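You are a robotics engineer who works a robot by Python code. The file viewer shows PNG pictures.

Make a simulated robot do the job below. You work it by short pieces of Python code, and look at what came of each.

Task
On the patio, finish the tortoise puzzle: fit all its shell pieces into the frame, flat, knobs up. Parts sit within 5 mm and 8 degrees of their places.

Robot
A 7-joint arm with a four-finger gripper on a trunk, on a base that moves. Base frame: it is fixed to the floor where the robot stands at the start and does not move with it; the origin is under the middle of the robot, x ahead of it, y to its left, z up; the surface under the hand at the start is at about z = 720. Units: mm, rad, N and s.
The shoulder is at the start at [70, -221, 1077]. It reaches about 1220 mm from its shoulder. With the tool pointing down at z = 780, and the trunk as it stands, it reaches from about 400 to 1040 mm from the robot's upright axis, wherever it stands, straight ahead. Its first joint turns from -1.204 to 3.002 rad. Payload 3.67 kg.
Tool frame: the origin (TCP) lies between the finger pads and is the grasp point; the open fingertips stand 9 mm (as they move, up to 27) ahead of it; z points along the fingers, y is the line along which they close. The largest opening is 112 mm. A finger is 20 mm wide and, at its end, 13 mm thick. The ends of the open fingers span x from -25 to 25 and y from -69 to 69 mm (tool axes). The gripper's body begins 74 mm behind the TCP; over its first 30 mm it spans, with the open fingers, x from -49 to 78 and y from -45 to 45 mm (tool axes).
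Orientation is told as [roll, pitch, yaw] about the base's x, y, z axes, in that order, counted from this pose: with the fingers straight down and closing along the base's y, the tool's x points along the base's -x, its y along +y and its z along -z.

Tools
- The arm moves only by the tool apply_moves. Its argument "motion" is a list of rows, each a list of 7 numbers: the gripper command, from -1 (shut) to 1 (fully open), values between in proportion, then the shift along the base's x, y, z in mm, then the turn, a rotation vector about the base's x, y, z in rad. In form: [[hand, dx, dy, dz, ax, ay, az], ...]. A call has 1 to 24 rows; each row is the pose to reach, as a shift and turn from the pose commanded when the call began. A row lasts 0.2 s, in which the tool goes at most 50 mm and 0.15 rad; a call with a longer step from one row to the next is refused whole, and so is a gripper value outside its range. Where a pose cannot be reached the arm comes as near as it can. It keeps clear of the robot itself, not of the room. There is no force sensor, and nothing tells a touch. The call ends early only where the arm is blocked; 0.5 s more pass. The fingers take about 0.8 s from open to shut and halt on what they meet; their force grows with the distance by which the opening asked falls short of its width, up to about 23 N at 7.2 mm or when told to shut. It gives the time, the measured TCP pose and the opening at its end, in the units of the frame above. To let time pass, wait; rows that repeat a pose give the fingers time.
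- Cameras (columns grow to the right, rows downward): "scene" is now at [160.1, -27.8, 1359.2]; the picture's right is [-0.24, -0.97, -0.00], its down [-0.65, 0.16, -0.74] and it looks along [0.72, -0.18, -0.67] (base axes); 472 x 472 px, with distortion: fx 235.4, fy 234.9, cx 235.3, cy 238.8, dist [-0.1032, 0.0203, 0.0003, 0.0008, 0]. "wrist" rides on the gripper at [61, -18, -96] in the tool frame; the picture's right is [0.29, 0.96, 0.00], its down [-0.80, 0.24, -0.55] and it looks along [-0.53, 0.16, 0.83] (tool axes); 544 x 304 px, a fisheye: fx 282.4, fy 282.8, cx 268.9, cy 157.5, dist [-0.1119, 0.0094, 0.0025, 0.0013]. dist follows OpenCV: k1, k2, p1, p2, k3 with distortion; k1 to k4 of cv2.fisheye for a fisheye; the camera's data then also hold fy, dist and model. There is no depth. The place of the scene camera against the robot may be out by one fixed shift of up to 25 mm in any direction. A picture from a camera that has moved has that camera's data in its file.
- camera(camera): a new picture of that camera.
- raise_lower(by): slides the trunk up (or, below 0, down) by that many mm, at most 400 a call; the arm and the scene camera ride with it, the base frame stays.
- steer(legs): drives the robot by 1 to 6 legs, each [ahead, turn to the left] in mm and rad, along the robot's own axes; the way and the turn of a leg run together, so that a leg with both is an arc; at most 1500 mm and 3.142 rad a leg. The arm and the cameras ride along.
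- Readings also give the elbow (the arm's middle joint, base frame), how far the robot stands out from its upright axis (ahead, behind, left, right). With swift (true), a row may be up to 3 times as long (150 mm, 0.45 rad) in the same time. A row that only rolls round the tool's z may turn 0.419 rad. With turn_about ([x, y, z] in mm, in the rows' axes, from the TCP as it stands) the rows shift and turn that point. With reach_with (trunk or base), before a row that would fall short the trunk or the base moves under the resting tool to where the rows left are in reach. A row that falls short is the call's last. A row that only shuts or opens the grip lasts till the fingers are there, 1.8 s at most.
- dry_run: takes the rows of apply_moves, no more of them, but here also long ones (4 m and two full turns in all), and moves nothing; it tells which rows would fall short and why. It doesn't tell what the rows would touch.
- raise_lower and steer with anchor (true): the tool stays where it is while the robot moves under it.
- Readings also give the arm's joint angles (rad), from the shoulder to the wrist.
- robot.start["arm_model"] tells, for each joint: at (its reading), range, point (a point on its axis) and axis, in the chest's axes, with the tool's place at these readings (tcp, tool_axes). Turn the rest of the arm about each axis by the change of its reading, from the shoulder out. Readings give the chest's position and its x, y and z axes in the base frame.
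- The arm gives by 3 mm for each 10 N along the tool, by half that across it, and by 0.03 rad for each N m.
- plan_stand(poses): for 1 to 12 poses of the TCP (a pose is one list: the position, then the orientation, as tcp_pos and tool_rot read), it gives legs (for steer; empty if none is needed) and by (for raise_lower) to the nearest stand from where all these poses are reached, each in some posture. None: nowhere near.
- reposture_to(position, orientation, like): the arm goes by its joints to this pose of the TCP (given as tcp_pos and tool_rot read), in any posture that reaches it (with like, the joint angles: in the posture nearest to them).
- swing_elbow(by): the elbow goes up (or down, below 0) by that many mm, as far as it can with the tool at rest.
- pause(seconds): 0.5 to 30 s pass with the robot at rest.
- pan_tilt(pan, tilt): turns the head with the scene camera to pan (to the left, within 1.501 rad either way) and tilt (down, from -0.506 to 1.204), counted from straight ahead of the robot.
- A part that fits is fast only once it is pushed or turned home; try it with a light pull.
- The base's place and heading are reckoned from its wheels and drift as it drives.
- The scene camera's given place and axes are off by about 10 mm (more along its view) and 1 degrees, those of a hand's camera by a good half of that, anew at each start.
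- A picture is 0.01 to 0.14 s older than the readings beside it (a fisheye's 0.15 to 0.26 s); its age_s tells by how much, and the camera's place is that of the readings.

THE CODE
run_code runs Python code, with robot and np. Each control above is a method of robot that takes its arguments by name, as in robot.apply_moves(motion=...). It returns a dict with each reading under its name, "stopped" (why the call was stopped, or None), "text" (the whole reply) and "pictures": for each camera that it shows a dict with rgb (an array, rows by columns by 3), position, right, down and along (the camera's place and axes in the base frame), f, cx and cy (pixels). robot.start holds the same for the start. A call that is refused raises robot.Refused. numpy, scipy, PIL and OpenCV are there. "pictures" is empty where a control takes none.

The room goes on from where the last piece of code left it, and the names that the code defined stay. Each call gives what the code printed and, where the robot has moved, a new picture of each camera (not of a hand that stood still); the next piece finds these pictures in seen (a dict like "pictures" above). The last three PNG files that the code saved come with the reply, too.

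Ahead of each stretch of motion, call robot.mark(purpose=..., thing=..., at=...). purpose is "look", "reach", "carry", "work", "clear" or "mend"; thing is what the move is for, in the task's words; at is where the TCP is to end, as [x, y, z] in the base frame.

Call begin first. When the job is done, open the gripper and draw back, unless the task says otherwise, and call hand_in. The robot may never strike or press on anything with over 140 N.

Request:
begin()

```text
The code runs in /workdir/runs/start0.
t: 0.0
tcp_pos: [600.2, -423.1, 1036.8]
tool_rot: [0.0, -0.001, 0.001]
gripper_width: 111.9
joint angles: [2.927, 0.391, -0.155, 2.019, -0.447, -0.885, 0.047]
elbow: [207.3, -425.0, 1536.0]
trunk travel left (down, up): [-525.0, 315.0]
robot x, y, heading: [-0.9, -2.0, -0.001]
stands out: [656.0, 280.0, 300.0, 503.0]
chest position: [-0.6, -1.1, 1077.5]
chest axes: [[1.0, 0.0, -0.0001], [0.0, 1.0, 0.0005], [0.0001, -0.0005, 1.0]]
head pan, tilt: [-0.243, 0.735]
at 0 s; pictures: scene, wrist
```

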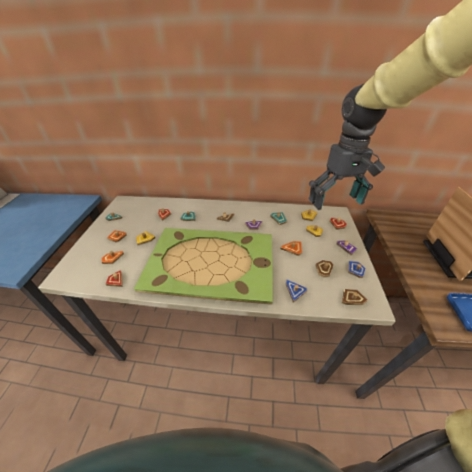

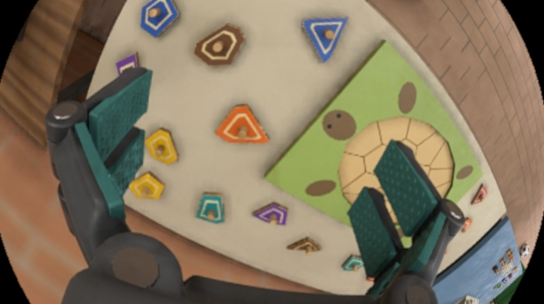

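```python
import cv2, os
from PIL import Image
print(robot.start.keys())
for k,v in robot.start['pictures'].items():
    print(k, {a:(b if a!='rgb' else b.shape) for a,b in v.items()})
print(robot.start['arm_model'])
print(robot.start['text'])
def up(img,s,box=None,name='a.png'):
    if box: img=img[box[1]:box[3],box[0]:box[2]]
    im=cv2.resize(img,None,fx=s,fy=s,interpolation=cv2.INTER_CUBIC)
    Image.fromarray(im).save(name)
P0=robot.start['pictures']
up(P0['scene']['rgb'],4,(30,180,410,340),'a.png')
up(P0['wrist']['rgb'],3,None,'b.png')
print(os.getcwd(), os.listdir('.'))
```

```text
dict_keys(['stopped', 'text', 't', 'tcp_pos', 'tool_rot', 'gripper_width', 'joint angles', 'elbow', 'trunk travel left (down, up)', 'robot x, y, heading', 'stands out', 'chest position', 'chest axes', 'head pan, tilt', 'pictures', 'arm_model'])
scene {'position': array([ 160.1,  -27.8, 1359.2]), 'right': array([-2.396e-01, -9.709e-01, -4.000e-04]), 'down': array([-0.6509,  0.1609, -0.7419]), 'along': array([ 0.7204, -0.1775, -0.6705]), 'f': 235.4, 'cx': 235.3, 'cy': 238.8, 'fy': 234.9, 'dist': array([-0.1032,  0.0203,  0.0003,  0.0008,  0.    ]), 'model': 'radial', 'age_s': 0.112, 'rgb': (472, 472, 3)}
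wrist {'position': array([ 537.9, -441.4, 1132.9]), 'right': array([-2.889e-01,  9.573e-01,  9.000e-04]), 'down': array([0.7975, 0.2401, 0.5534]), 'along': array([ 0.5296,  0.1606, -0.8329]), 'f': 282.4, 'cx': 268.9, 'cy': 157.5, 'fy': 282.8, 'dist': array([-0.1119,  0.0094,  0.0025,  0.0013]), 'model': 'fisheye', 'age_s': 0.254, 'rgb': (304, 544, 3)}
{'at': [2.92657, 0.39078, -0.15568, 2.019, -0.44733, -0.88471, 0.04643], 'range': [[-1.15192, 2.96706], [-0.40143, 2.56563], [-2.56563, 2.56563], [0.03491, 2.51327], [-2.86234, 2.86234], [-2.00713, 2.00713], [-3.00197, 3.00197]], 'point': [[69.9, -135.7, -0.8], [69.9, -221.0, -0.8], [100.6, -280.4, 140.1], [207.2, -424.1, 459.2], [347.5, -433.5, 387.4], [599.9, -421.9, 180.7], [599.9, -421.9, 125.7]], 'axis': [[0.0, -1.0, 0.0005], [0.977, -0.0001, -0.2133], [0.1972, -0.3806, 0.9035], [0.2318, 0.9135, 0.3342], [0.773, 0.0356, -0.6334], [0.0464, -0.9989, 0.0005], [0.0001, -0.0005, -1.0]], 'slides': [False, False, False, False, False, False, False], 'tcp': [599.9, -422.0, -40.8], 'tool_axes': [[-1.0, 0.0, -0.0001], [0.0, 1.0, -0.0005], [0.0001, -0.0005, -1.0]]}
t: 0.0
tcp_pos: [600.2, -423.1, 1036.8]
tool_rot: [0.0, -0.001, 0.001]
gripper_width: 111.9
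joint angles: [2.927, 0.391, -0.155, 2.019, -0.447, -0.885, 0.047]
elbow: [207.3, -425.0, 1536.0]
trunk travel left (down, up): [-525.0, 315.0]
robot x, y, heading: [-0.9, -2.0, -0.001]
stands out: [656.0, 280.0, 300.0, 503.0]
chest position: [-0.6, -1.1, 1077.5]
chest axes: [[1.0, 0.0, -0.0001], [0.0, 1.0, 0.0005], [0.0001, -0.0005, 1.0]]
head pan, tilt: [-0.243, 0.735]
/workdir/runs/start0 ['now.json', '.link', '.new', 'a.png', '.mark', '.shown', 'printed.txt', 'pics', 'b.png']
at 0 s; pictures: a.png, b.png
```

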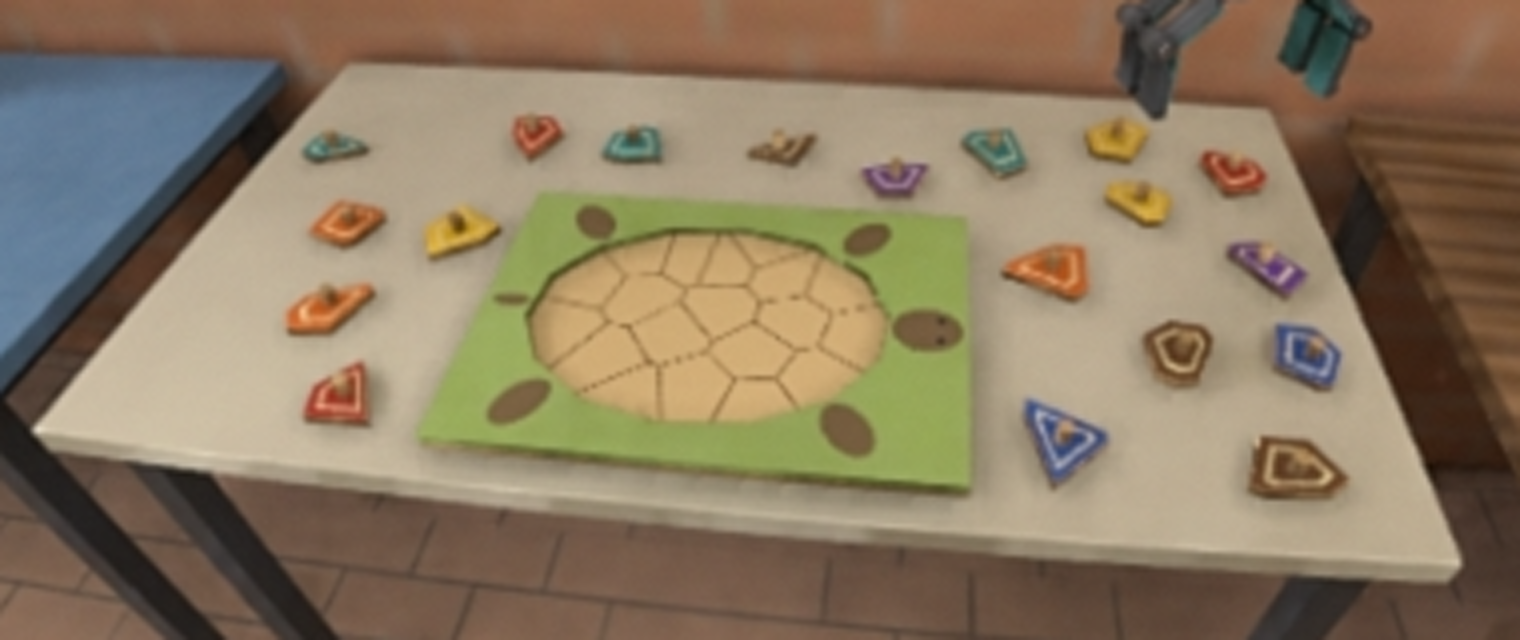

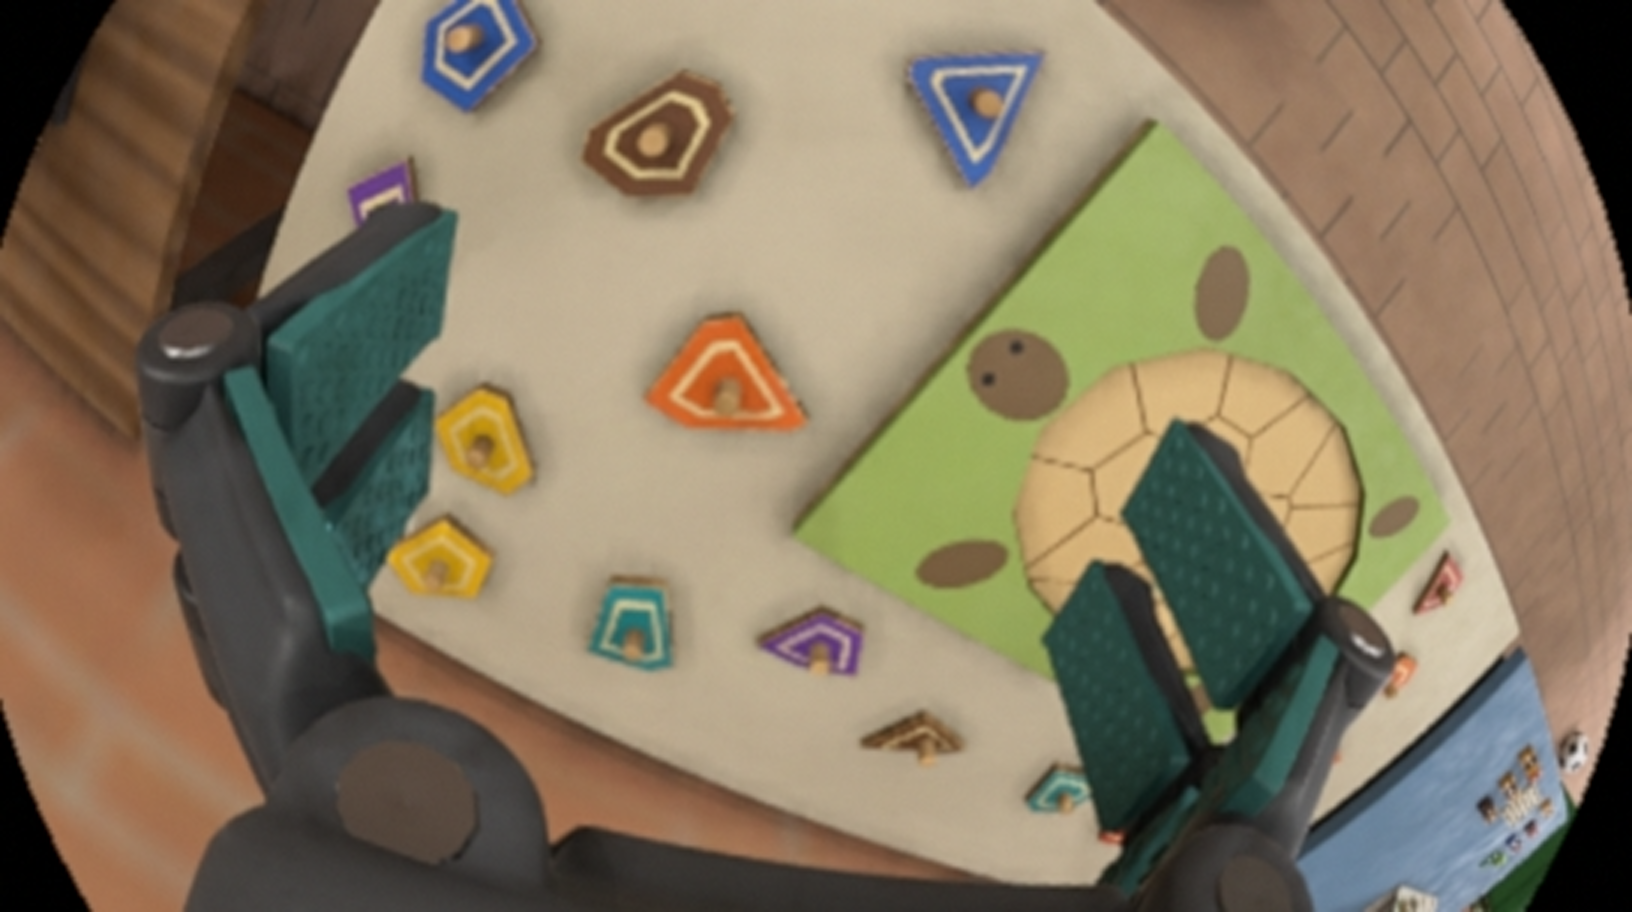

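```python
lib = r'''
import numpy as np, cv2
from PIL import Image
from scipy.spatial.transform import Rotation as Rot
def camR(c): 
    R=np.stack([c['right'],c['down'],c['along']],1).astype(float)
    u,_,vt=np.linalg.svd(R); return u@vt
def proj_c(c,q):
    q=np.asarray(q,float)
    x=q[...,0]/q[...,2]; y=q[...,1]/q[...,2]
    d=c['dist']
    if c['model']=='fisheye':
        rr=np.hypot(q[...,0],q[...,1]); th=np.arctan2(rr,q[...,2])
        td=th*(1+d[0]*th**2+d[1]*th**4+d[2]*th**6+d[3]*th**8)
        s=td/np.maximum(rr,1e-9); xd=q[...,0]*s; yd=q[...,1]*s
    else:
        r2=x*x+y*y; k=1+d[0]*r2+d[1]*r2**2+d[4]*r2**3
        xd=x*k+2*d[2]*x*y+d[3]*(r2+2*x*x); yd=y*k+d[2]*(r2+2*y*y)+2*d[3]*x*y
    return np.stack([c['f']*xd+c['cx'],c['fy']*yd+c['cy']],-1)
def proj(c,P):
    return proj_c(c,(np.asarray(P,float)-c['position'])@camR(c))
def ray_c(c,uv):
    uv=np.asarray(uv,float); sh=uv.shape[:-1]; uv=uv.reshape(-1,2)
    xd=(uv[:,0]-c['cx'])/c['f']; yd=(uv[:,1]-c['cy'])/c['fy']; d=c['dist']
    if c['model']=='fisheye':
        td=np.hypot(xd,yd); th=td.copy()
        for i in range(15):
            f=th*(1+d[0]*th**2+d[1]*th**4+d[2]*th**6+d[3]*th**8)-td
            g=1+3*d[0]*th**2+5*d[1]*th**4+7*d[2]*th**6+9*d[3]*th**8
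            th-=f/g
        s=np.sin(th)/np.maximum(td,1e-9)
        v=np.stack([xd*s,yd*s,np.cos(th)],-1)
    else:
        x=xd.copy();y=yd.copy()
        for i in range(40):
            r2=x*x+y*y; k=1+d[0]*r2+d[1]*r2**2+d[4]*r2**3
            x,y=(xd-2*d[2]*x*y-d[3]*(r2+2*x*x))/k,(yd-d[2]*(r2+2*y*y)-2*d[3]*x*y)/k
        v=np.stack([x,y,np.ones_like(x)],-1); v/=np.linalg.norm(v,axis=1,keepdims=True)
    return v.reshape(sh+(3,))
def ray(c,uv): return ray_c(c,uv)@camR(c).T
def hit(c,uv,z):
    v=ray(c,uv); t=(z-c['position'][2])/v[...,2]
    return c['position']+v*t[...,None]
def ortho(c,z,xr,yr,s,interp=cv2.INTER_CUBIC,img=None):
    # picture: up = +x, left = +y ; s px per mm
    xs=xr[1]-(np.arange(int(round((xr[1]-xr[0])*s)))+.5)/s
    ys=yr[1]-(np.arange(int(round((yr[1]-yr[0])*s)))+.5)/s
    X,Y=np.meshgrid(xs,ys,indexing='ij')
    P=np.stack([X,Y,np.full_like(X,z)],-1)
    q=(P-c['position'])@camR(c)
    uv=proj_c(c,q).astype(np.float32)
    uv[q[...,2]<0.2*np.linalg.norm(q,axis=-1)]=-100
    return cv2.remap(c['rgb'] if img is None else img,uv[...,0],uv[...,1],interp)
def o2w(uv,xr,yr,s):
    uv=np.asarray(uv,float); return np.stack([xr[1]-(uv[...,1]+.5)/s,yr[1]-(uv[...,0]+.5)/s],-1)
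def w2o(xy,xr,yr,s):
    xy=np.asarray(xy,float); return np.stack([(yr[1]-xy[...,1])*s-.5,(xr[1]-xy[...,0])*s-.5],-1)
def grid(im,xr,yr,s,step=50):
    im=im.copy()
    for x in range(int(np.ceil(xr[0]/step)*step),int(xr[1]),step):
        v=int((xr[1]-x)*s); cv2.line(im,(0,v),(10,v),(0,0,0),1); cv2.putText(im,str(x),(12,v+4),0,0.4,(0,0,0),1)
    for y in range(int(np.ceil(yr[0]/step)*step),int(yr[1]),step):
        u=int((yr[1]-y)*s); cv2.line(im,(u,0),(u,10),(0,0,0),1); cv2.putText(im,str(y),(u-12,22),0,0.4,(0,0,0),1)
    return im
def save(im,name): Image.fromarray(np.clip(im,0,255).astype(np.uint8)).save(name)
R0=np.diag([-1.,1,-1])
def toolR(rpy): return Rot.from_euler('xyz',rpy).as_matrix()@R0
'''
open('lib.py','w').write(lib); exec(lib)
xr=(350,1050); yr=(-700,650)
save(grid(ortho(P0['scene'],720,xr,yr,1.2),xr,yr,1.2),'a.png')
save(grid(ortho(P0['wrist'],720,xr,yr,1.2),xr,yr,1.2),'b.png')
import time
```

```text
at 0 s; pictures: a.png, b.png
```

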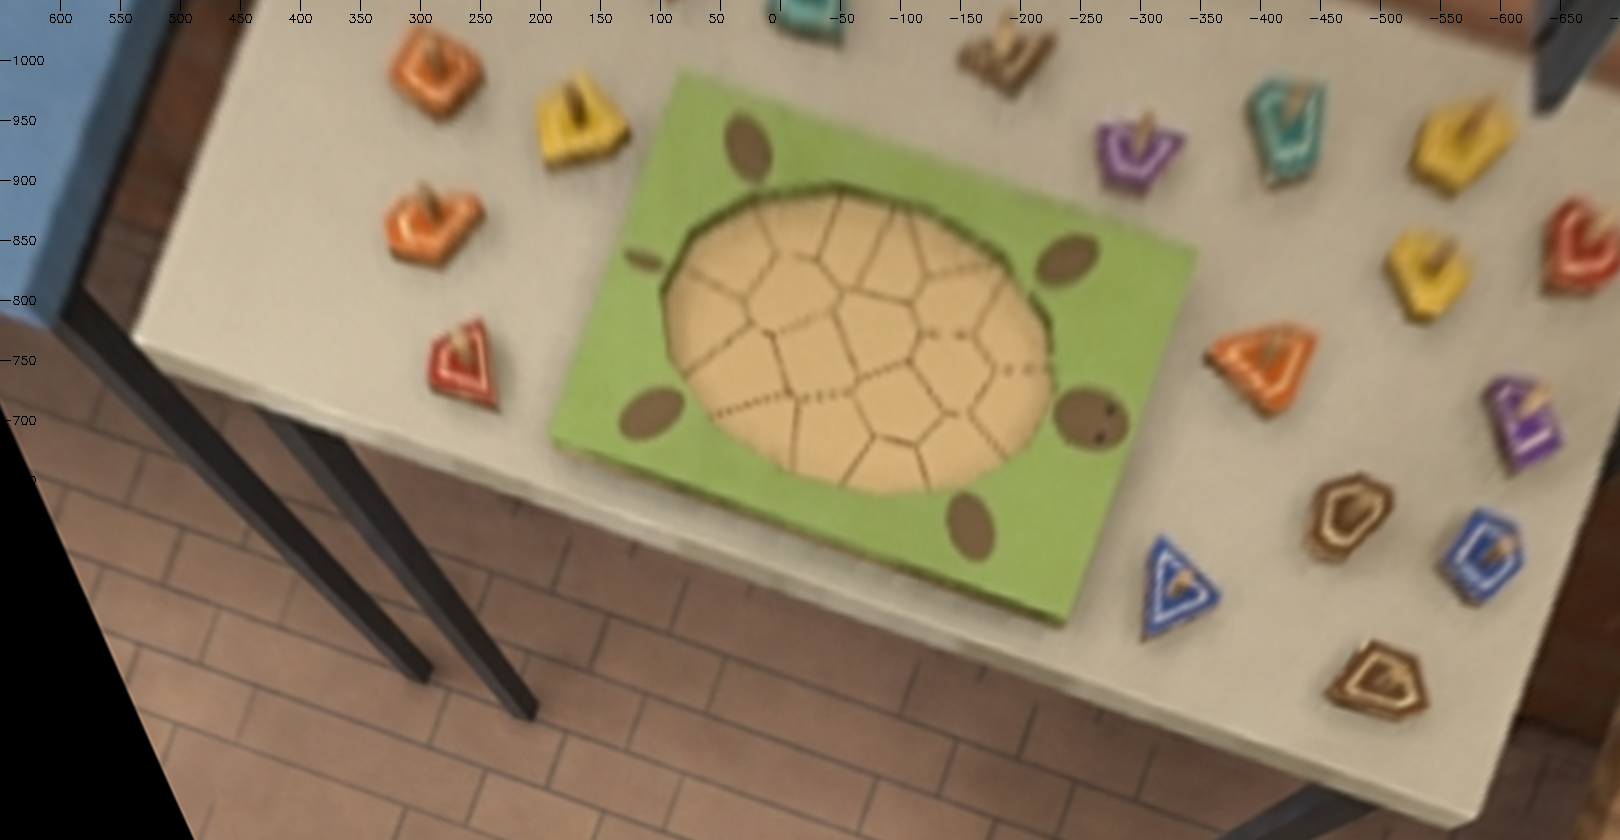

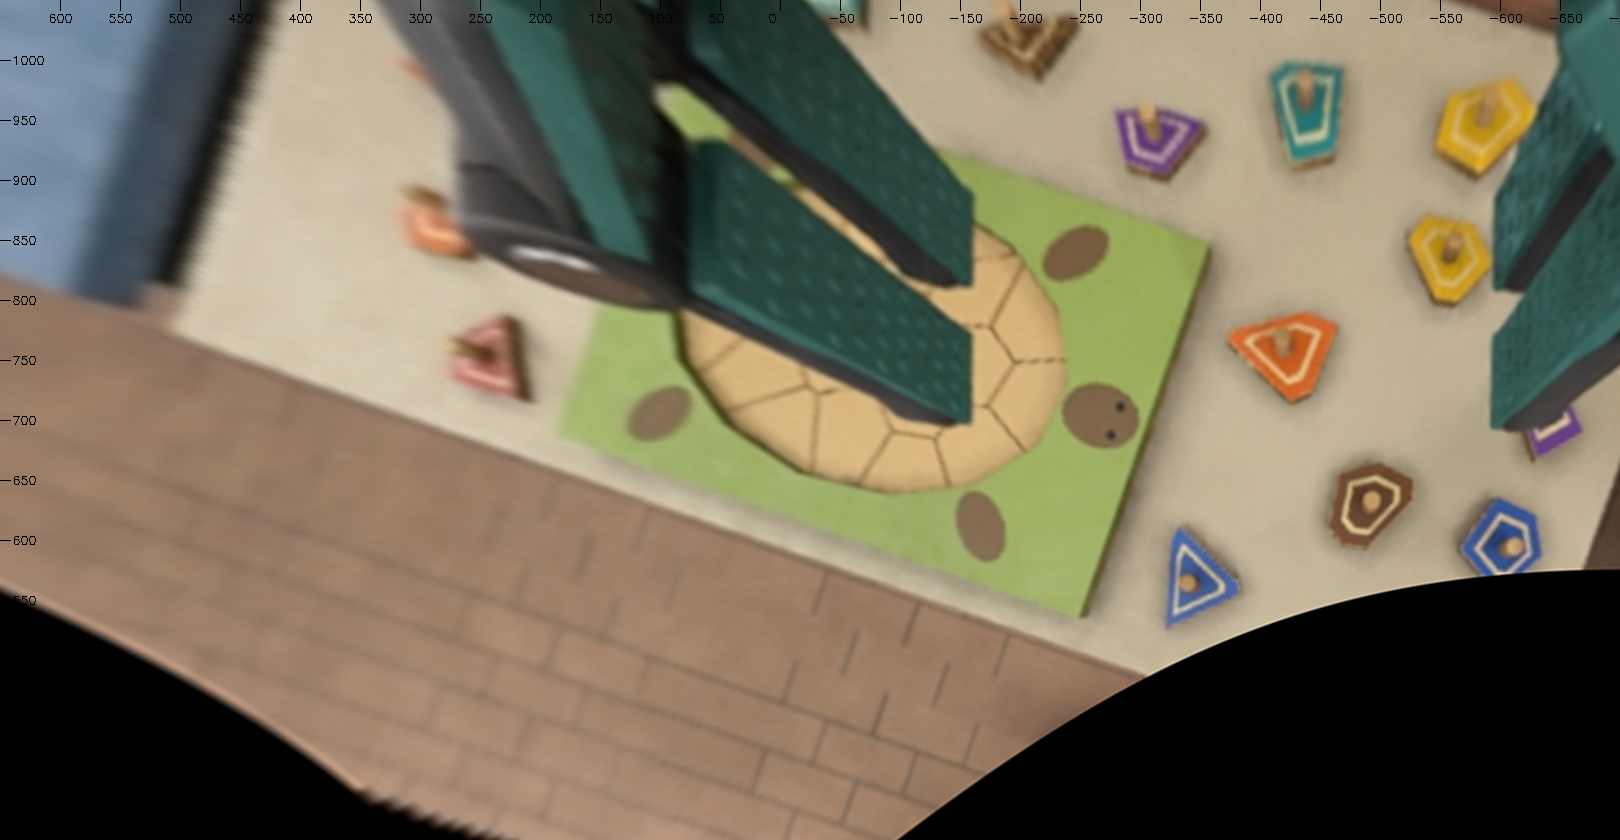

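```python
xr=(380,1280); yr=(-760,560)
save(grid(ortho(P0['scene'],728,xr,yr,1.2),xr,yr,1.2),'a.png')
c=P0['wrist']; s=robot.start
Rt=toolR(s['tool_rot']); pt=np.array(s['tcp_pos'])
print('cam in tool',Rt.T@(c['position']-pt)); print(Rt.T@camR(c))
im=cv2.resize(c['rgb'],None,fx=3,fy=3,interpolation=cv2.INTER_CUBIC)
for y in (-56,56):
    for x0,x1 in((-25,-5),(5,25)):
        q=np.array([[x0,y,-25],[x0,y,9],[x1,y,9],[x1,y,-25]])
        uv=(proj(c,q@Rt.T+pt)+.5)*3-.5
        cv2.polylines(im,[np.round(uv).astype(np.int32)],False,(255,0,0),1)
save(im,'b.png')
print(os.listdir('pics'))
```

```text
cam in tool [ 62.2221377  -18.23769086 -96.16227021]
[[ 0.2879347  -0.79832567 -0.52893263]
 [ 0.95764929  0.2393394   0.16007649]
 [-0.00119875 -0.55262354  0.83343013]]
['001_scene.png', '000_scene.png', '000_wrist.json', '000_scene.json', '001_wrist.json', '001_wrist.png', '000_wrist.png', '001_scene.json']
at 0 s; pictures: a.png, b.png
```

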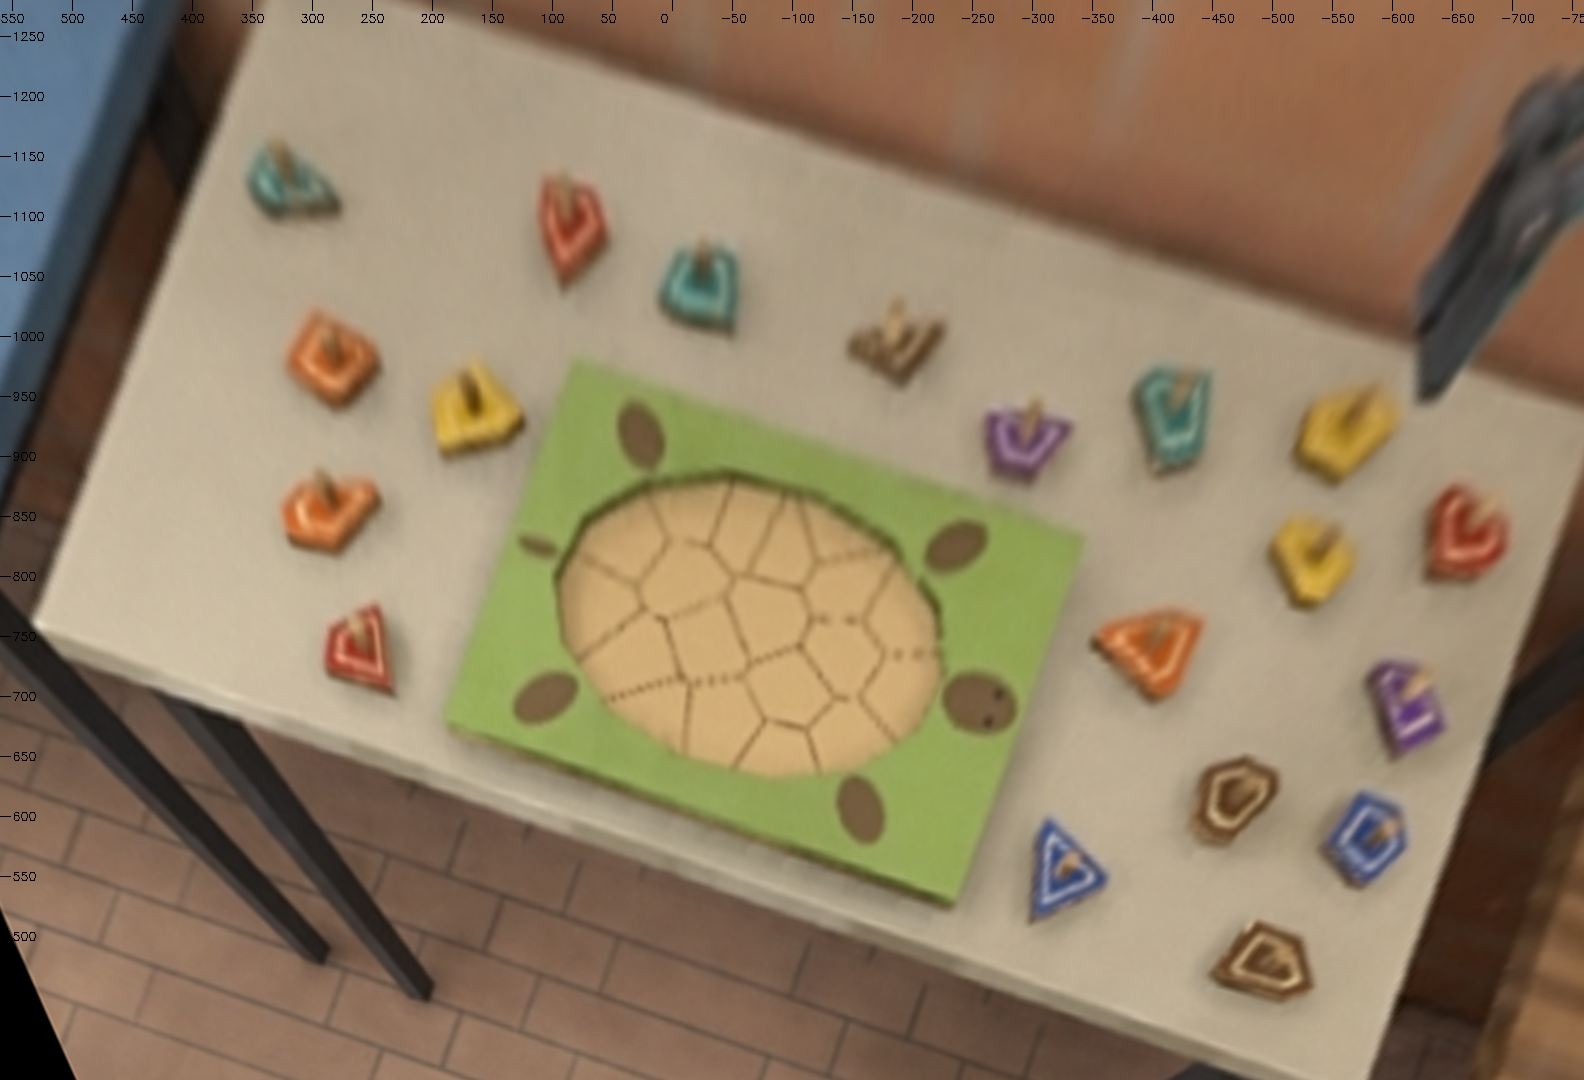

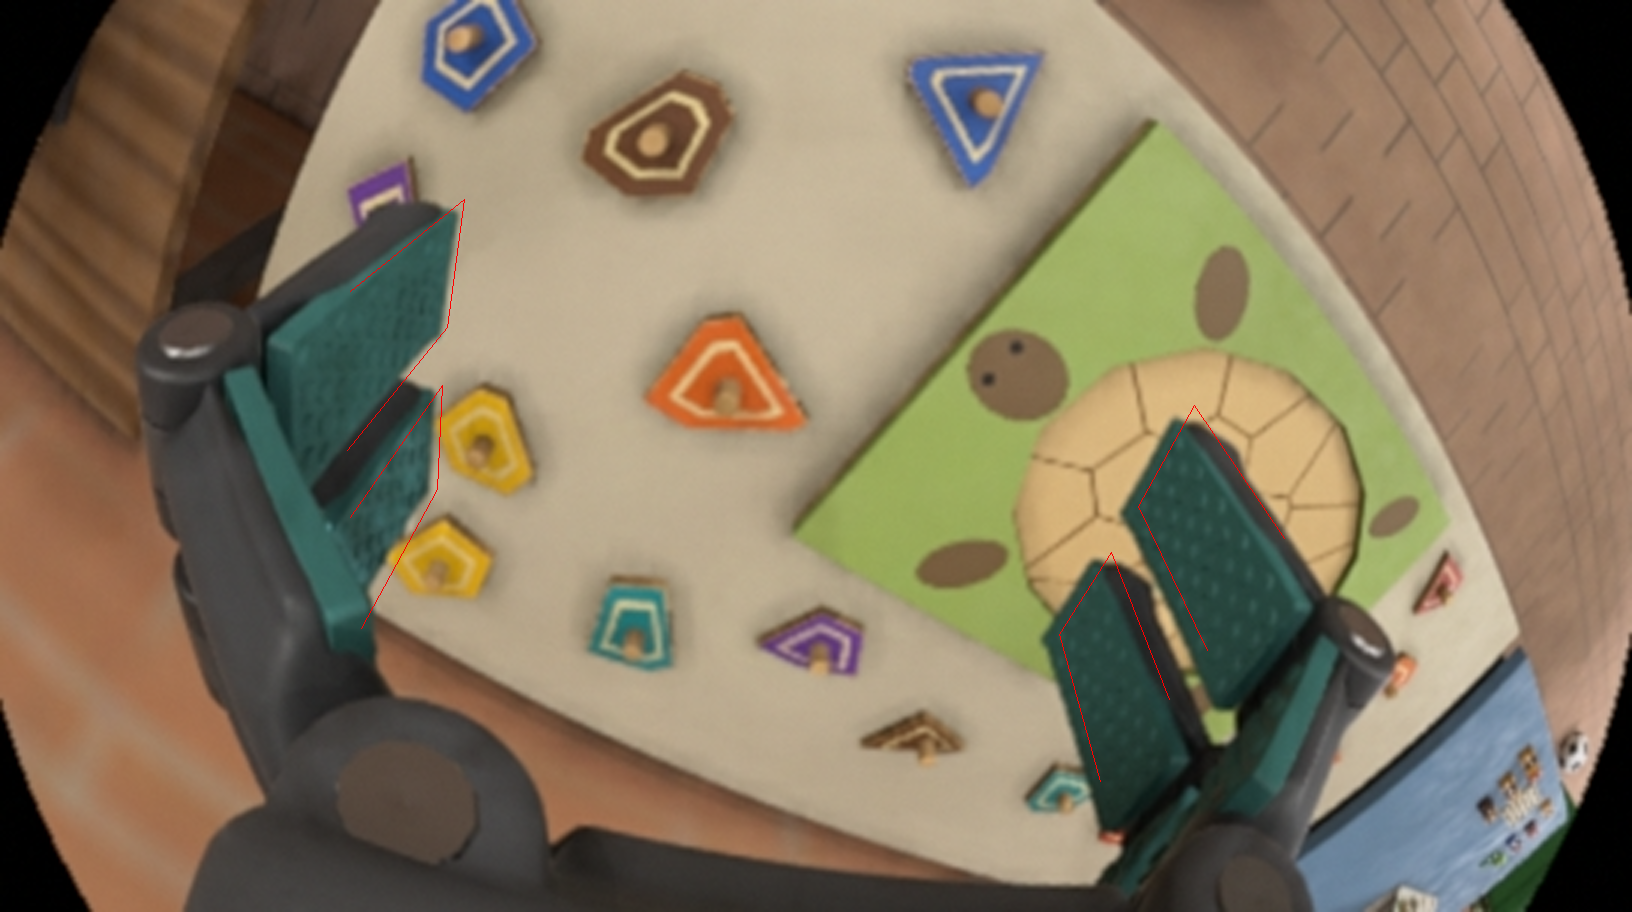

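```python
rough=dict(tealL=(1126,322),orangeL1=(982,283),yellowL=(937,167),orangeL2=(853,287),redL=(738,258),redT=(1092,83),tealT=(1040,-25),brownT=(990,-187),purpleT=(913,-294),tealR=(937,-417),yellowR1=(922,-559),redR=(834,-661),yellowR2=(813,-533),purpleR=(692,-611),orangeR=(740,-401),brownR1=(613,-471),blueR1=(582,-577),blueR2=(555,-325),brownR2=(478,-494))
rough={k:np.array(v)+[8,-20] for k,v in rough.items()}
poses=[[*rough[k],z,0,0,0] for k in ('tealL','redR','brownR2','redL','yellowR1') for z in (755,880)]+[[650,-100,760,0,0,0],[760,60,760,0,0,0]]
poses=[[float(a) for a in p] for p in poses]
r=robot.plan_stand(poses=poses); print(r['text'])
AM=robot.start['arm_model']
pts=np.array(AM['point']); ax=np.array(AM['axis']); q0=np.array(AM['at'])
print(np.linalg.norm(pts[3]-pts[1]),np.linalg.norm(pts[5]-pts[3]))
for k,v in rough.items():
    d=robot.dry_run(motion=[[1,float(v[0]-600),float(v[1]+423),-200,0,0,0],[1,float(v[0]-600),float(v[1]+423),-280,0,0,0]])
    print(k,d['text'][:300].replace('\n',' | '))
```

```text
legs: [[0.0, 0.321], [474.3, 0.0], [0.0, -0.321]]
by: 300.0
521.2493645080059 481.4357485687991
tealL would fall short: row 1, 2 (row 1: the arm is stretched; short by 219.0 mm and 0.0 rad; no clear posture reaches the last pose from here; it does with the base 300.0 mm ahead and 0.0 to the left; with reach_with the robot looks for a place from which the rows are in reach)
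orangeL1 would fall short: row 1, 2 (row 1: joint 2 at its end (1 is at the shoulder); short by 47.0 mm and 0.0 rad; no clear posture reaches the last pose from here; it does with the base 200.0 mm ahead and 0.0 to the left; with reach_with the robot looks for a place from which the rows are in reach)
yellowL every row is in reach
orangeL2 every row is in reach
redL every row is in reach
redT would fall short: row 1, 2 (row 1: the arm is stretched; short by 80.0 mm and 0.0 rad; no clear posture reaches the last pose from here; it does with the base 200.0 mm ahead and 0.0 to the left; with reach_with the robot looks for a place from which the rows are in reach)
tealT every row is in reach
brownT every row is in reach
purpleT every row is in reach
tealR every row is in reach
yellowR1 every row is in reach
redR every row is in reach
yellowR2 every row is in reach
purpleR every row is in reach
orangeR every row is in reach
brownR1 every row is in reach
blueR1 every row is in reach
blueR2 every row is in reach
brownR2 every row is in reach
at 0 s; pictures: scene, wrist
```

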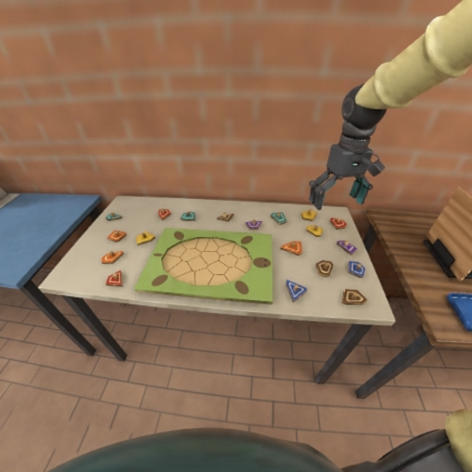

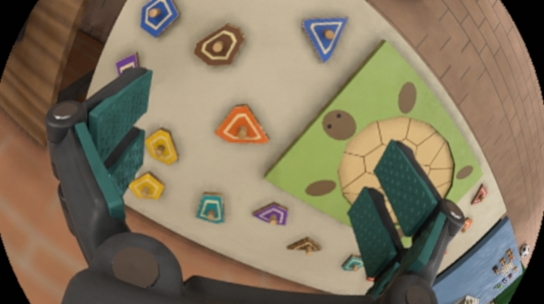

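```python
from scipy.optimize import least_squares
rng_=np.array(AM['range']); tcp0=np.array(AM['tcp']); TA=np.array(AM['tool_axes']).T
ax=ax/np.linalg.norm(ax,axis=1,keepdims=True)
def fk(q,elb=False):
    R=np.eye(3); t=np.zeros(3); e=None
    for i in range(7):
        if i==3: e=R@pts[3]+t
        Ri=Rot.from_rotvec(ax[i]*(q[i]-q0[i])).as_matrix()
        t=t+R@(pts[i]-Ri@pts[i]); R=R@Ri
    return (R@tcp0+t,R@TA,e) if elb else (R@tcp0+t,R@TA)
def ik(p,yaw,qi,m=0.1):
    Rd=toolR([0,0,yaw])
    lo=rng_[:,0]+m; hi=rng_[:,1]-m; hi[0]=rng_[0,1]-0.02; lo[3]=0.35
    def f(q):
        a,R=fk(q); return np.r_[a-p,300*Rot.from_matrix(R@Rd.T).as_rotvec(),0.5*(q-qi)]
    r=least_squares(f,np.clip(qi,lo+1e-3,hi-1e-3),bounds=(lo,hi)); return r.x,np.linalg.norm(r.fun[:6])
def arc(a,t):
    return (np.array([a*np.sin(t)/t,a*(1-np.cos(t))/t]) if abs(t)>1e-6 else np.array([a,0.])),t
tg=dict(rough); tg.update(f1=(650,-120),f2=(780,60),f3=(860,-60),f4=(720,-220))
for a,t in ((150,0.6),(200,0.45),(170,0.55),(220,0.35)):
    c_,h=arc(a,t); print('arc',a,t,c_.round(),'to table edge',round(535-c_@[.942,-.336]))
    for k in ('tealL','redT','redR','brownR2','blueR2','purpleR','redL','f1','f2','f4'):
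        v=np.array(tg[k])-c_; v=np.array([[np.cos(h),np.sin(h)],[-np.sin(h),np.cos(h)]])@v
        q,e=ik(np.r_[v,760-1077.5],-h,q0)
        print('  ',k,v.round(),q.round(2),round(e,1),fk(q,True)[2].round())
```

```text
arc 150 0.6 [141.  44.] to table edge 417
   tealL [ 965. -347.] [ 1.96  0.18  0.04  1.02 -0.13 -0.94  0.52] 0.0 [ 558. -312.  158.]
   redT [ 802. -525.] [ 2.19  0.43 -0.11  1.45 -0.24 -0.71  0.37] 0.0 [ 474. -440.  245.]
   redR [ 169. -994.] [ 2.95  0.97 -1.34  1.49  0.01 -0.67 -0.85] 0.0 [ 129. -670.  258.]
   brownR2 [ -30. -655.] [ 2.76  0.76 -1.71  2.35 -1.72  0.48  0.65] 0.0 [ 195. -607.  327.]
   blueR2 [ 129. -559.] [ 1.1   0.19 -1.4   2.41  1.83 -1.91 -2.02] 56.8 [ 515. -353. -237.]
   purpleR [  80. -872.] [ 2.95  0.83 -1.51  1.86  0.34 -0.47 -1.24] 0.0 [ 134. -630.  316.]
   redL [ 609. -181.] [ 2.4  -0.06  0.05  2.13  0.04 -0.27  0.64] 0.0 [ 447. -189.  357.]
   f1 [ 328. -422.] [ 2.92  0.96 -0.48  2.41 -1.43 -0.68  1.23] 69.3 [ 165. -656.  270.]
   f2 [ 536. -347.] [ 2.46  0.19 -0.19  2.26 -0.12 -0.17  0.45] 0.0 [ 420. -325.  371.]
   f4 [ 329. -544.] [ 2.69  0.53 -0.77  2.41 -0.47 -0.06  0.16] 0.8 [ 282. -505.  381.]
arc 200 0.45 [193.  44.] to table edge 368
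   tealL [ 959. -177.] [ 1.98 -0.    0.1   1.08 -0.11 -0.9   0.56] 0.0 [ 561. -217.  172.]
   redT [ 825. -377.] [ 2.19  0.26 -0.02  1.52 -0.21 -0.66  0.4 ] 0.0 [ 501. -353.  260.]
   redR [ 269. -935.] [ 2.95  0.93 -1.15  1.61 -0.26 -0.62 -0.66] 0.0 [ 140. -657.  275.]
   brownR2 [  21. -630.] [ 2.89  0.7  -1.63  2.41 -1.72  0.3   0.55] 2.7 [ 162. -585.  361.]
   blueR2 [ 164. -511.] [ 2.95  0.71 -1.18  2.41 -0.39 -0.18 -0.43] 86.5 [ 155. -587.  361.]
   purpleR [ 163. -828.] [ 2.95  0.78 -1.35  1.95  0.09 -0.39 -1.05] 0.0 [ 144. -613.  334.]
   redL [582. -66.] [ 2.43 -0.21  0.21  2.14  0.08 -0.26  0.67] 0.0 [ 428. -103.  359.]
   f1 [ 340. -347.] [ 1.78  1.53  1.04  2.41 -1.63 -1.4   1.32] 92.0 [ 125. -739.   -7.]
   f2 [ 535. -241.] [ 2.44  0.04 -0.03  2.3  -0.08 -0.14  0.48] 0.0 [ 431. -241.  374.]
   f4 [ 359. -467.] [ 2.91  0.86 -0.53  2.41 -1.48 -0.56  1.09] 27.9 [ 174. -628.  308.]
arc 170 0.55 [162.  46.] to table edge 398
   tealL [ 963. -290.] [ 1.97  0.12  0.06  1.06 -0.12 -0.92  0.54] 0.0 [ 560. -280.  167.]
   redT [ 809. -476.] [ 2.2   0.37 -0.08  1.48 -0.23 -0.69  0.38] 0.0 [ 483. -412.  253.]
   redR [ 200. -975.] [ 2.95  0.95 -1.28  1.53 -0.07 -0.64 -0.8 ] 0.0 [ 133. -665.  266.]
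   brownR2 [ -16. -647.] [ 2.79  0.74 -1.69  2.37 -1.71  0.44  0.6 ] 0.0 [ 189. -600.  337.]
   blueR2 [ 138. -543.] [ 1.1   0.15 -1.41  2.41  1.82 -1.91 -2.04] 67.8 [ 521. -335. -236.]
   purpleR [ 105. -858.] [ 2.95  0.81 -1.46  1.89  0.28 -0.44 -1.2 ] 0.0 [ 138. -624.  323.]
   redL [ 599. -141.] [ 2.41 -0.11  0.1   2.14  0.05 -0.26  0.65] 0.0 [ 442. -159.  359.]
   f1 [ 330. -396.] [ 2.88  1.04 -0.36  2.41 -1.46 -0.8   1.25] 79.7 [ 168. -676.  233.]
   f2 [ 535. -311.] [ 2.45  0.14 -0.14  2.29 -0.11 -0.16  0.46] 0.0 [ 425. -297.  373.]
   f4 [ 337. -518.] [ 2.93  0.76 -0.71  2.41 -1.44 -0.39  1.06] 12.2 [ 174. -596.  346.]
arc 220 0.35 [216.  38.] to table edge 345
   tealL [953. -67.] [ 1.97 -0.12  0.14  1.05 -0.11 -0.92  0.58] 0.0 [ 559. -154.  166.]
   redT [ 839. -280.] [ 2.17  0.14  0.05  1.51 -0.2  -0.66  0.41] 0.0 [ 515. -293.  260.]
   redR [ 342. -890.] [ 2.95  0.93 -0.99  1.66 -0.49 -0.62 -0.46] 0.0 [ 145. -656.  276.]
   brownR2 [  65. -611.] [ 2.95  0.69 -1.53  2.41 -1.99  0.19  0.79] 19.7 [ 145. -578.  371.]
   blueR2 [ 195. -479.] [ 2.95  0.75 -1.03  2.41 -0.82 -0.26  0.01] 100.6 [ 158. -597.  349.]
   purpleR [ 226. -795.] [ 2.95  0.77 -1.21  2.   -0.17 -0.36 -0.81] 0.0 [ 150. -607.  341.]
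   redL [567.   6.] [ 2.45 -0.3   0.31  2.12  0.07 -0.28  0.71] 0.0 [412. -56. 356.]
   f1 [ 354. -297.] [ 1.73  1.35  1.07  2.41 -1.62 -1.36  1.4 ] 94.7 [ 218. -721.    6.]
   f2 [ 538. -173.] [ 2.44 -0.06  0.08  2.29 -0.05 -0.15  0.5 ] 0.0 [ 431. -187.  373.]
   f4 [ 385. -415.] [ 2.86  1.03 -0.3   2.41 -1.55 -0.8   1.15] 35.2 [ 175. -673.  236.]
at 0 s; pictures: none, as the robot has not moved
```

```python
s=robot.start; c=P0['wrist']; Rt=toolR(s['tool_rot']); pt=np.array(s['tcp_pos'])
HE_t0=Rt.T@(c['position']-pt); HE_R0=Rt.T@camR(c)
WI={k:c[k] for k in ('f','fy','cx','cy','dist','model')}
def mkcam(p,R,t=None,Rh=None,rgb=None):
    t=HE_t0 if t is None else t; Rh=HE_R0 if Rh is None else Rh
    Rc=R@Rh; d=dict(WI); d.update(position=np.asarray(p,float)+R@t,right=Rc[:,0],down=Rc[:,1],along=Rc[:,2],rgb=rgb); return d
mo=np.zeros((304,544),np.uint8)
for poly in ([(135,350),(160,300),(250,292),(375,200),(430,195),(465,208),(452,335),(415,378),(442,390),(440,490),(395,560),(380,600),(395,690),(470,705),(540,770),(556,830),(585,820),(760,850),(1090,878),(1105,845),(1036,640),(1090,555),(1125,555),(1140,560),(1113,510),(1175,413),(1215,420),(1330,592),(1380,605),(1402,660),(1375,720),(1310,845),(1320,912),(175,912),(205,820),(255,795),(195,690),(165,570),(150,510)],):
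    cv2.fillPoly(mo,[np.round(np.array(poly)/3).astype(np.int32)],1)
dark=(c['rgb'].max(2)<12).astype(np.uint8); 
vv,uu=np.mgrid[:304,:544]; rim=(np.hypot(uu-WI['cx'],vv-WI['cy'])>268)
MASK_OPEN=(mo>0)|rim
def preview(p,yaw):
    cc=mkcam(p,toolR([0,0,yaw])); W=hit(cc,np.stack([uu,vv],-1),725)
    uv=proj(P0['scene'],W+[-4,15,0]).astype(np.float32); im=cv2.remap(P0['scene']['rgb'],uv[...,0],uv[...,1],cv2.INTER_CUBIC)
    im[MASK_OPEN]//=4; return im
save(np.vstack([np.hstack([preview([670,-90,950],-0.3),preview([690,-60,960],0.0),preview([700,-130,950],0.5)]),np.hstack([preview([740,-150,950],1.0),preview([770,-170,950],1.25),preview([780,100,900],0.8)])]),'a.png')
```

```text
at 0 s; pictures: a.png
```

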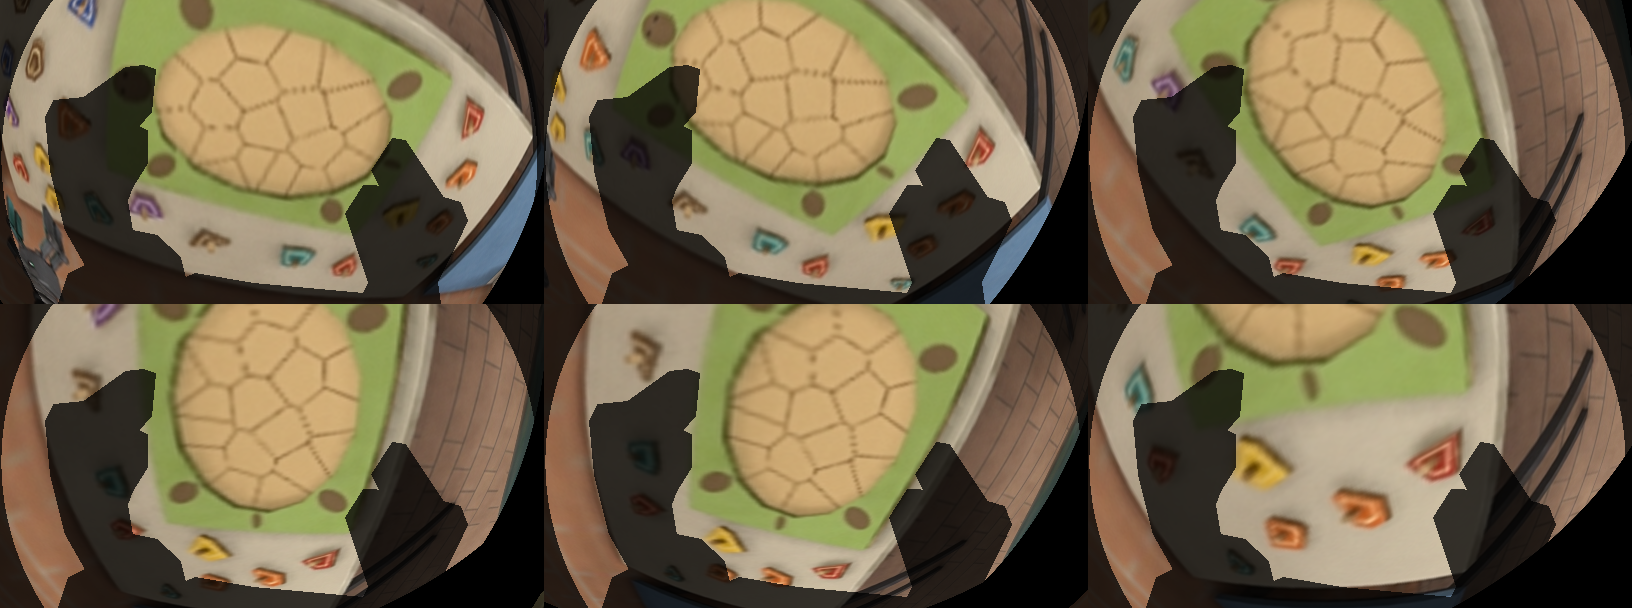

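```python
import pickle, copy
from scipy.interpolate import BSpline
ST=dict(p=np.array([600.,-423.,1037.]),yaw=0.0,g=1.0,tilt=np.zeros(2))   # commanded pose as I track it
VIEWS=[]; LAST=[robot.start]
def addview(r,pic,tag):
    v=dict(tag=tag,rgb=pic['rgb'].copy(),p=np.array(r['tcp_pos']),rpy=np.array(r['tool_rot']),w=r['gripper_width'],q=np.array(r['joint angles']),
           cam={k:pic[k] for k in pic if k!='rgb'},cmd=copy.deepcopy(ST),t=r['t'],base=np.array(r['robot x, y, heading']))
    VIEWS.append(v); pickle.dump(VIEWS,open('views.pkl','wb')); return len(VIEWS)-1
addview(robot.start,P0['wrist'],'start')
def snap(tag):
    r=robot.camera(camera='wrist')
    rr=r if 'tcp_pos' in r else LAST[0]
    return addview(rr,r['pictures']['wrist'],tag)
def g_of(w): return float(np.clip(w/56.0-1,-1,1))
def path_rows(way,yaw,g=None,vmax=46.,wmax=0.30,acc=22.,yawspan=(0,1),gspan=(0,1),rad=40.,endslow=None):
    # way: via points and the goal; corners are rounded
    W=[ST['p']]+[np.array(w,float) for w in way]
    P=[W[0]]
    for i in range(1,len(W)-1):
        a,b,c_=W[i-1],W[i],W[i+1]
        la=np.linalg.norm(a-b); lc=np.linalg.norm(c_-b); rr=rad[i-1] if np.ndim(rad) else rad
        ra=min(rr,la*(0.6 if i==1 else 0.5)); rc=min(rr*2,lc*(0.6 if i==len(W)-2 else 0.5)) if i==1 else min(rr,lc*(0.6 if i==len(W)-2 else 0.5))
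        A=b+(a-b)/la*ra; C=b+(c_-b)/lc*rc
        for t in np.linspace(0,1,15): P.append((1-t)**2*A+2*t*(1-t)*b+t*t*C)
    P.append(W[-1]); P=np.array(P)
    L=np.r_[0,np.cumsum(np.linalg.norm(np.diff(P,axis=0),axis=1))]; T=max(L[-1],1e-6)
    dy=yaw-ST['yaw']; g0=ST['g']; g=g0 if g is None else g
    def sm(u,sp):
        x=np.clip((u-sp[0])/(sp[1]-sp[0]),0,1); return 0.5*x+0.5*x*x*(3-2*x)
    for n in range(1,60):
        k=np.arange(n)+0.5
        v=np.minimum(np.minimum(k*acc+3,(n-k)*(endslow or acc)+3),vmax)
        if v.sum()<T: continue
        u=np.cumsum(v)/v.sum()
        ys=dy*sm(u,yawspan)
        if np.abs(np.diff(np.r_[0,ys])).max()<=min(wmax,0.145): break
    rows=[]
    for ui,yi in zip(u,ys):
        p=np.array([np.interp(ui*T,L,P[:,j]) for j in range(3)]) if L[-1]>1e-6 else W[-1]
        rows.append([float(g0+(g-g0)*sm(ui,gspan)),*map(float,p-ST['p']),0.,0.,float(yi)])
    return rows
def run(rows):
    r=None; done=np.zeros(6)
    for i in range(0,len(rows),24):
        ch=[[a[0],*map(float,np.array(a[1:])-done)] for a in rows[i:i+24]]
        r=robot.apply_moves(motion=ch); LAST[0]=r
        e=np.array(ch[-1][1:]); done+=e
        ST['p']=ST['p']+e[:3]; ST['yaw']+=e[5]; ST['g']=ch[-1][0]; ST['tilt']=ST['tilt']+e[3:5]
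        if r['stopped']: print('STOPPED',r['text']); break
    print('t',r['t'],'tcp',r['tcp_pos'],r['tool_rot'],'w',r['gripper_width'],'| cmd',ST['p'].round(1),round(ST['yaw'],3),'| q',np.round(r['joint angles'],2))
    return r
rows=path_rows([[685,-100,955]],-0.2)
print(np.round(rows,2))
print(robot.dry_run(motion=rows)['text'])
robot.mark(purpose='look',thing='tortoise puzzle frame, on the way to the first shell piece',at=[685,-100,955])
r=run(rows); print(r['text']); print(r['pictures'].keys())
i=snap('frame1'); print(VIEWS[i]['cam'],VIEWS[i]['p'])
up(VIEWS[i]['rgb'],3,None,'a.png')
```

```text
[[ 1.0000e+00  3.1600e+00  1.2030e+01 -3.0500e+00  0.0000e+00  0.0000e+00
  -0.0000e+00]
 [ 1.0000e+00  1.1300e+01  4.2950e+01 -1.0900e+01  0.0000e+00  0.0000e+00
  -2.0000e-02]
 [ 1.0000e+00  2.1700e+01  8.2470e+01 -2.0940e+01  0.0000e+00  0.0000e+00
  -4.0000e-02]
 [ 1.0000e+00  3.2100e+01  1.2198e+02 -3.0970e+01  0.0000e+00  0.0000e+00
  -7.0000e-02]
 [ 1.0000e+00  4.2500e+01  1.6150e+02 -4.1000e+01  0.0000e+00  0.0000e+00
  -1.0000e-01]
 [ 1.0000e+00  5.2900e+01  2.0102e+02 -5.1030e+01  0.0000e+00  0.0000e+00
  -1.3000e-01]
 [ 1.0000e+00  6.3300e+01  2.4053e+02 -6.1060e+01  0.0000e+00  0.0000e+00
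  -1.6000e-01]
 [ 1.0000e+00  7.3700e+01  2.8005e+02 -7.1100e+01  0.0000e+00  0.0000e+00
  -1.8000e-01]
 [ 1.0000e+00  8.1840e+01  3.1097e+02 -7.8950e+01  0.0000e+00  0.0000e+00
  -2.0000e-01]
 [ 1.0000e+00  8.5000e+01  3.2300e+02 -8.2000e+01  0.0000e+00  0.0000e+00
  -2.0000e-01]]
every row is in reach
t 2.5 tcp [684.9, -99.5, 955.1] [-0.001, 0.0, -0.201] w 111.9 | cmd [ 685. -100.  955.] -0.2 | q [ 2.63 -0.02  0.23  1.92 -0.14 -0.72  0.52]
t: 2.5
tcp_pos: [684.9, -99.5, 955.1]
tool_rot: [-0.001, 0.0, -0.201]
gripper_width: 111.9
joint angles: [2.628, -0.023, 0.229, 1.92, -0.143, -0.719, 0.518]
elbow: [356.0, -202.6, 1514.7]
joints allow a turn about the tool's z of: [1.047, -4.363]
trunk travel left (down, up): [-525.0, 315.0]
robot x, y, heading: [-0.9, -2.0, -0.001]
stands out: [751.0, 280.0, 300.0, 300.0]
chest position: [0.5, -0.4, 1079.1]
chest axes: [[1.0, -0.0001, -0.0003], [0.0001, 1.0, 0.0002], [0.0003, -0.0002, 1.0]]
head pan, tilt: [-0.243, 0.735]
dict_keys([])
{'position': array([ 624. , -106.4, 1050.5]), 'right': array([-0.0945,  0.9955, -0.0022]), 'down': array([0.8289, 0.0799, 0.5536]), 'along': array([ 0.5513,  0.0506, -0.8328]), 'f': 282.4, 'cx': 268.9, 'cy': 157.5, 'fy': 282.8, 'dist': array([-0.1119,  0.0094,  0.0025,  0.0013]), 'model': 'fisheye', 'age_s': 0.229} [684.9 -99.5 955.1]
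at 2 s; pictures: scene, wrist, a.png
```

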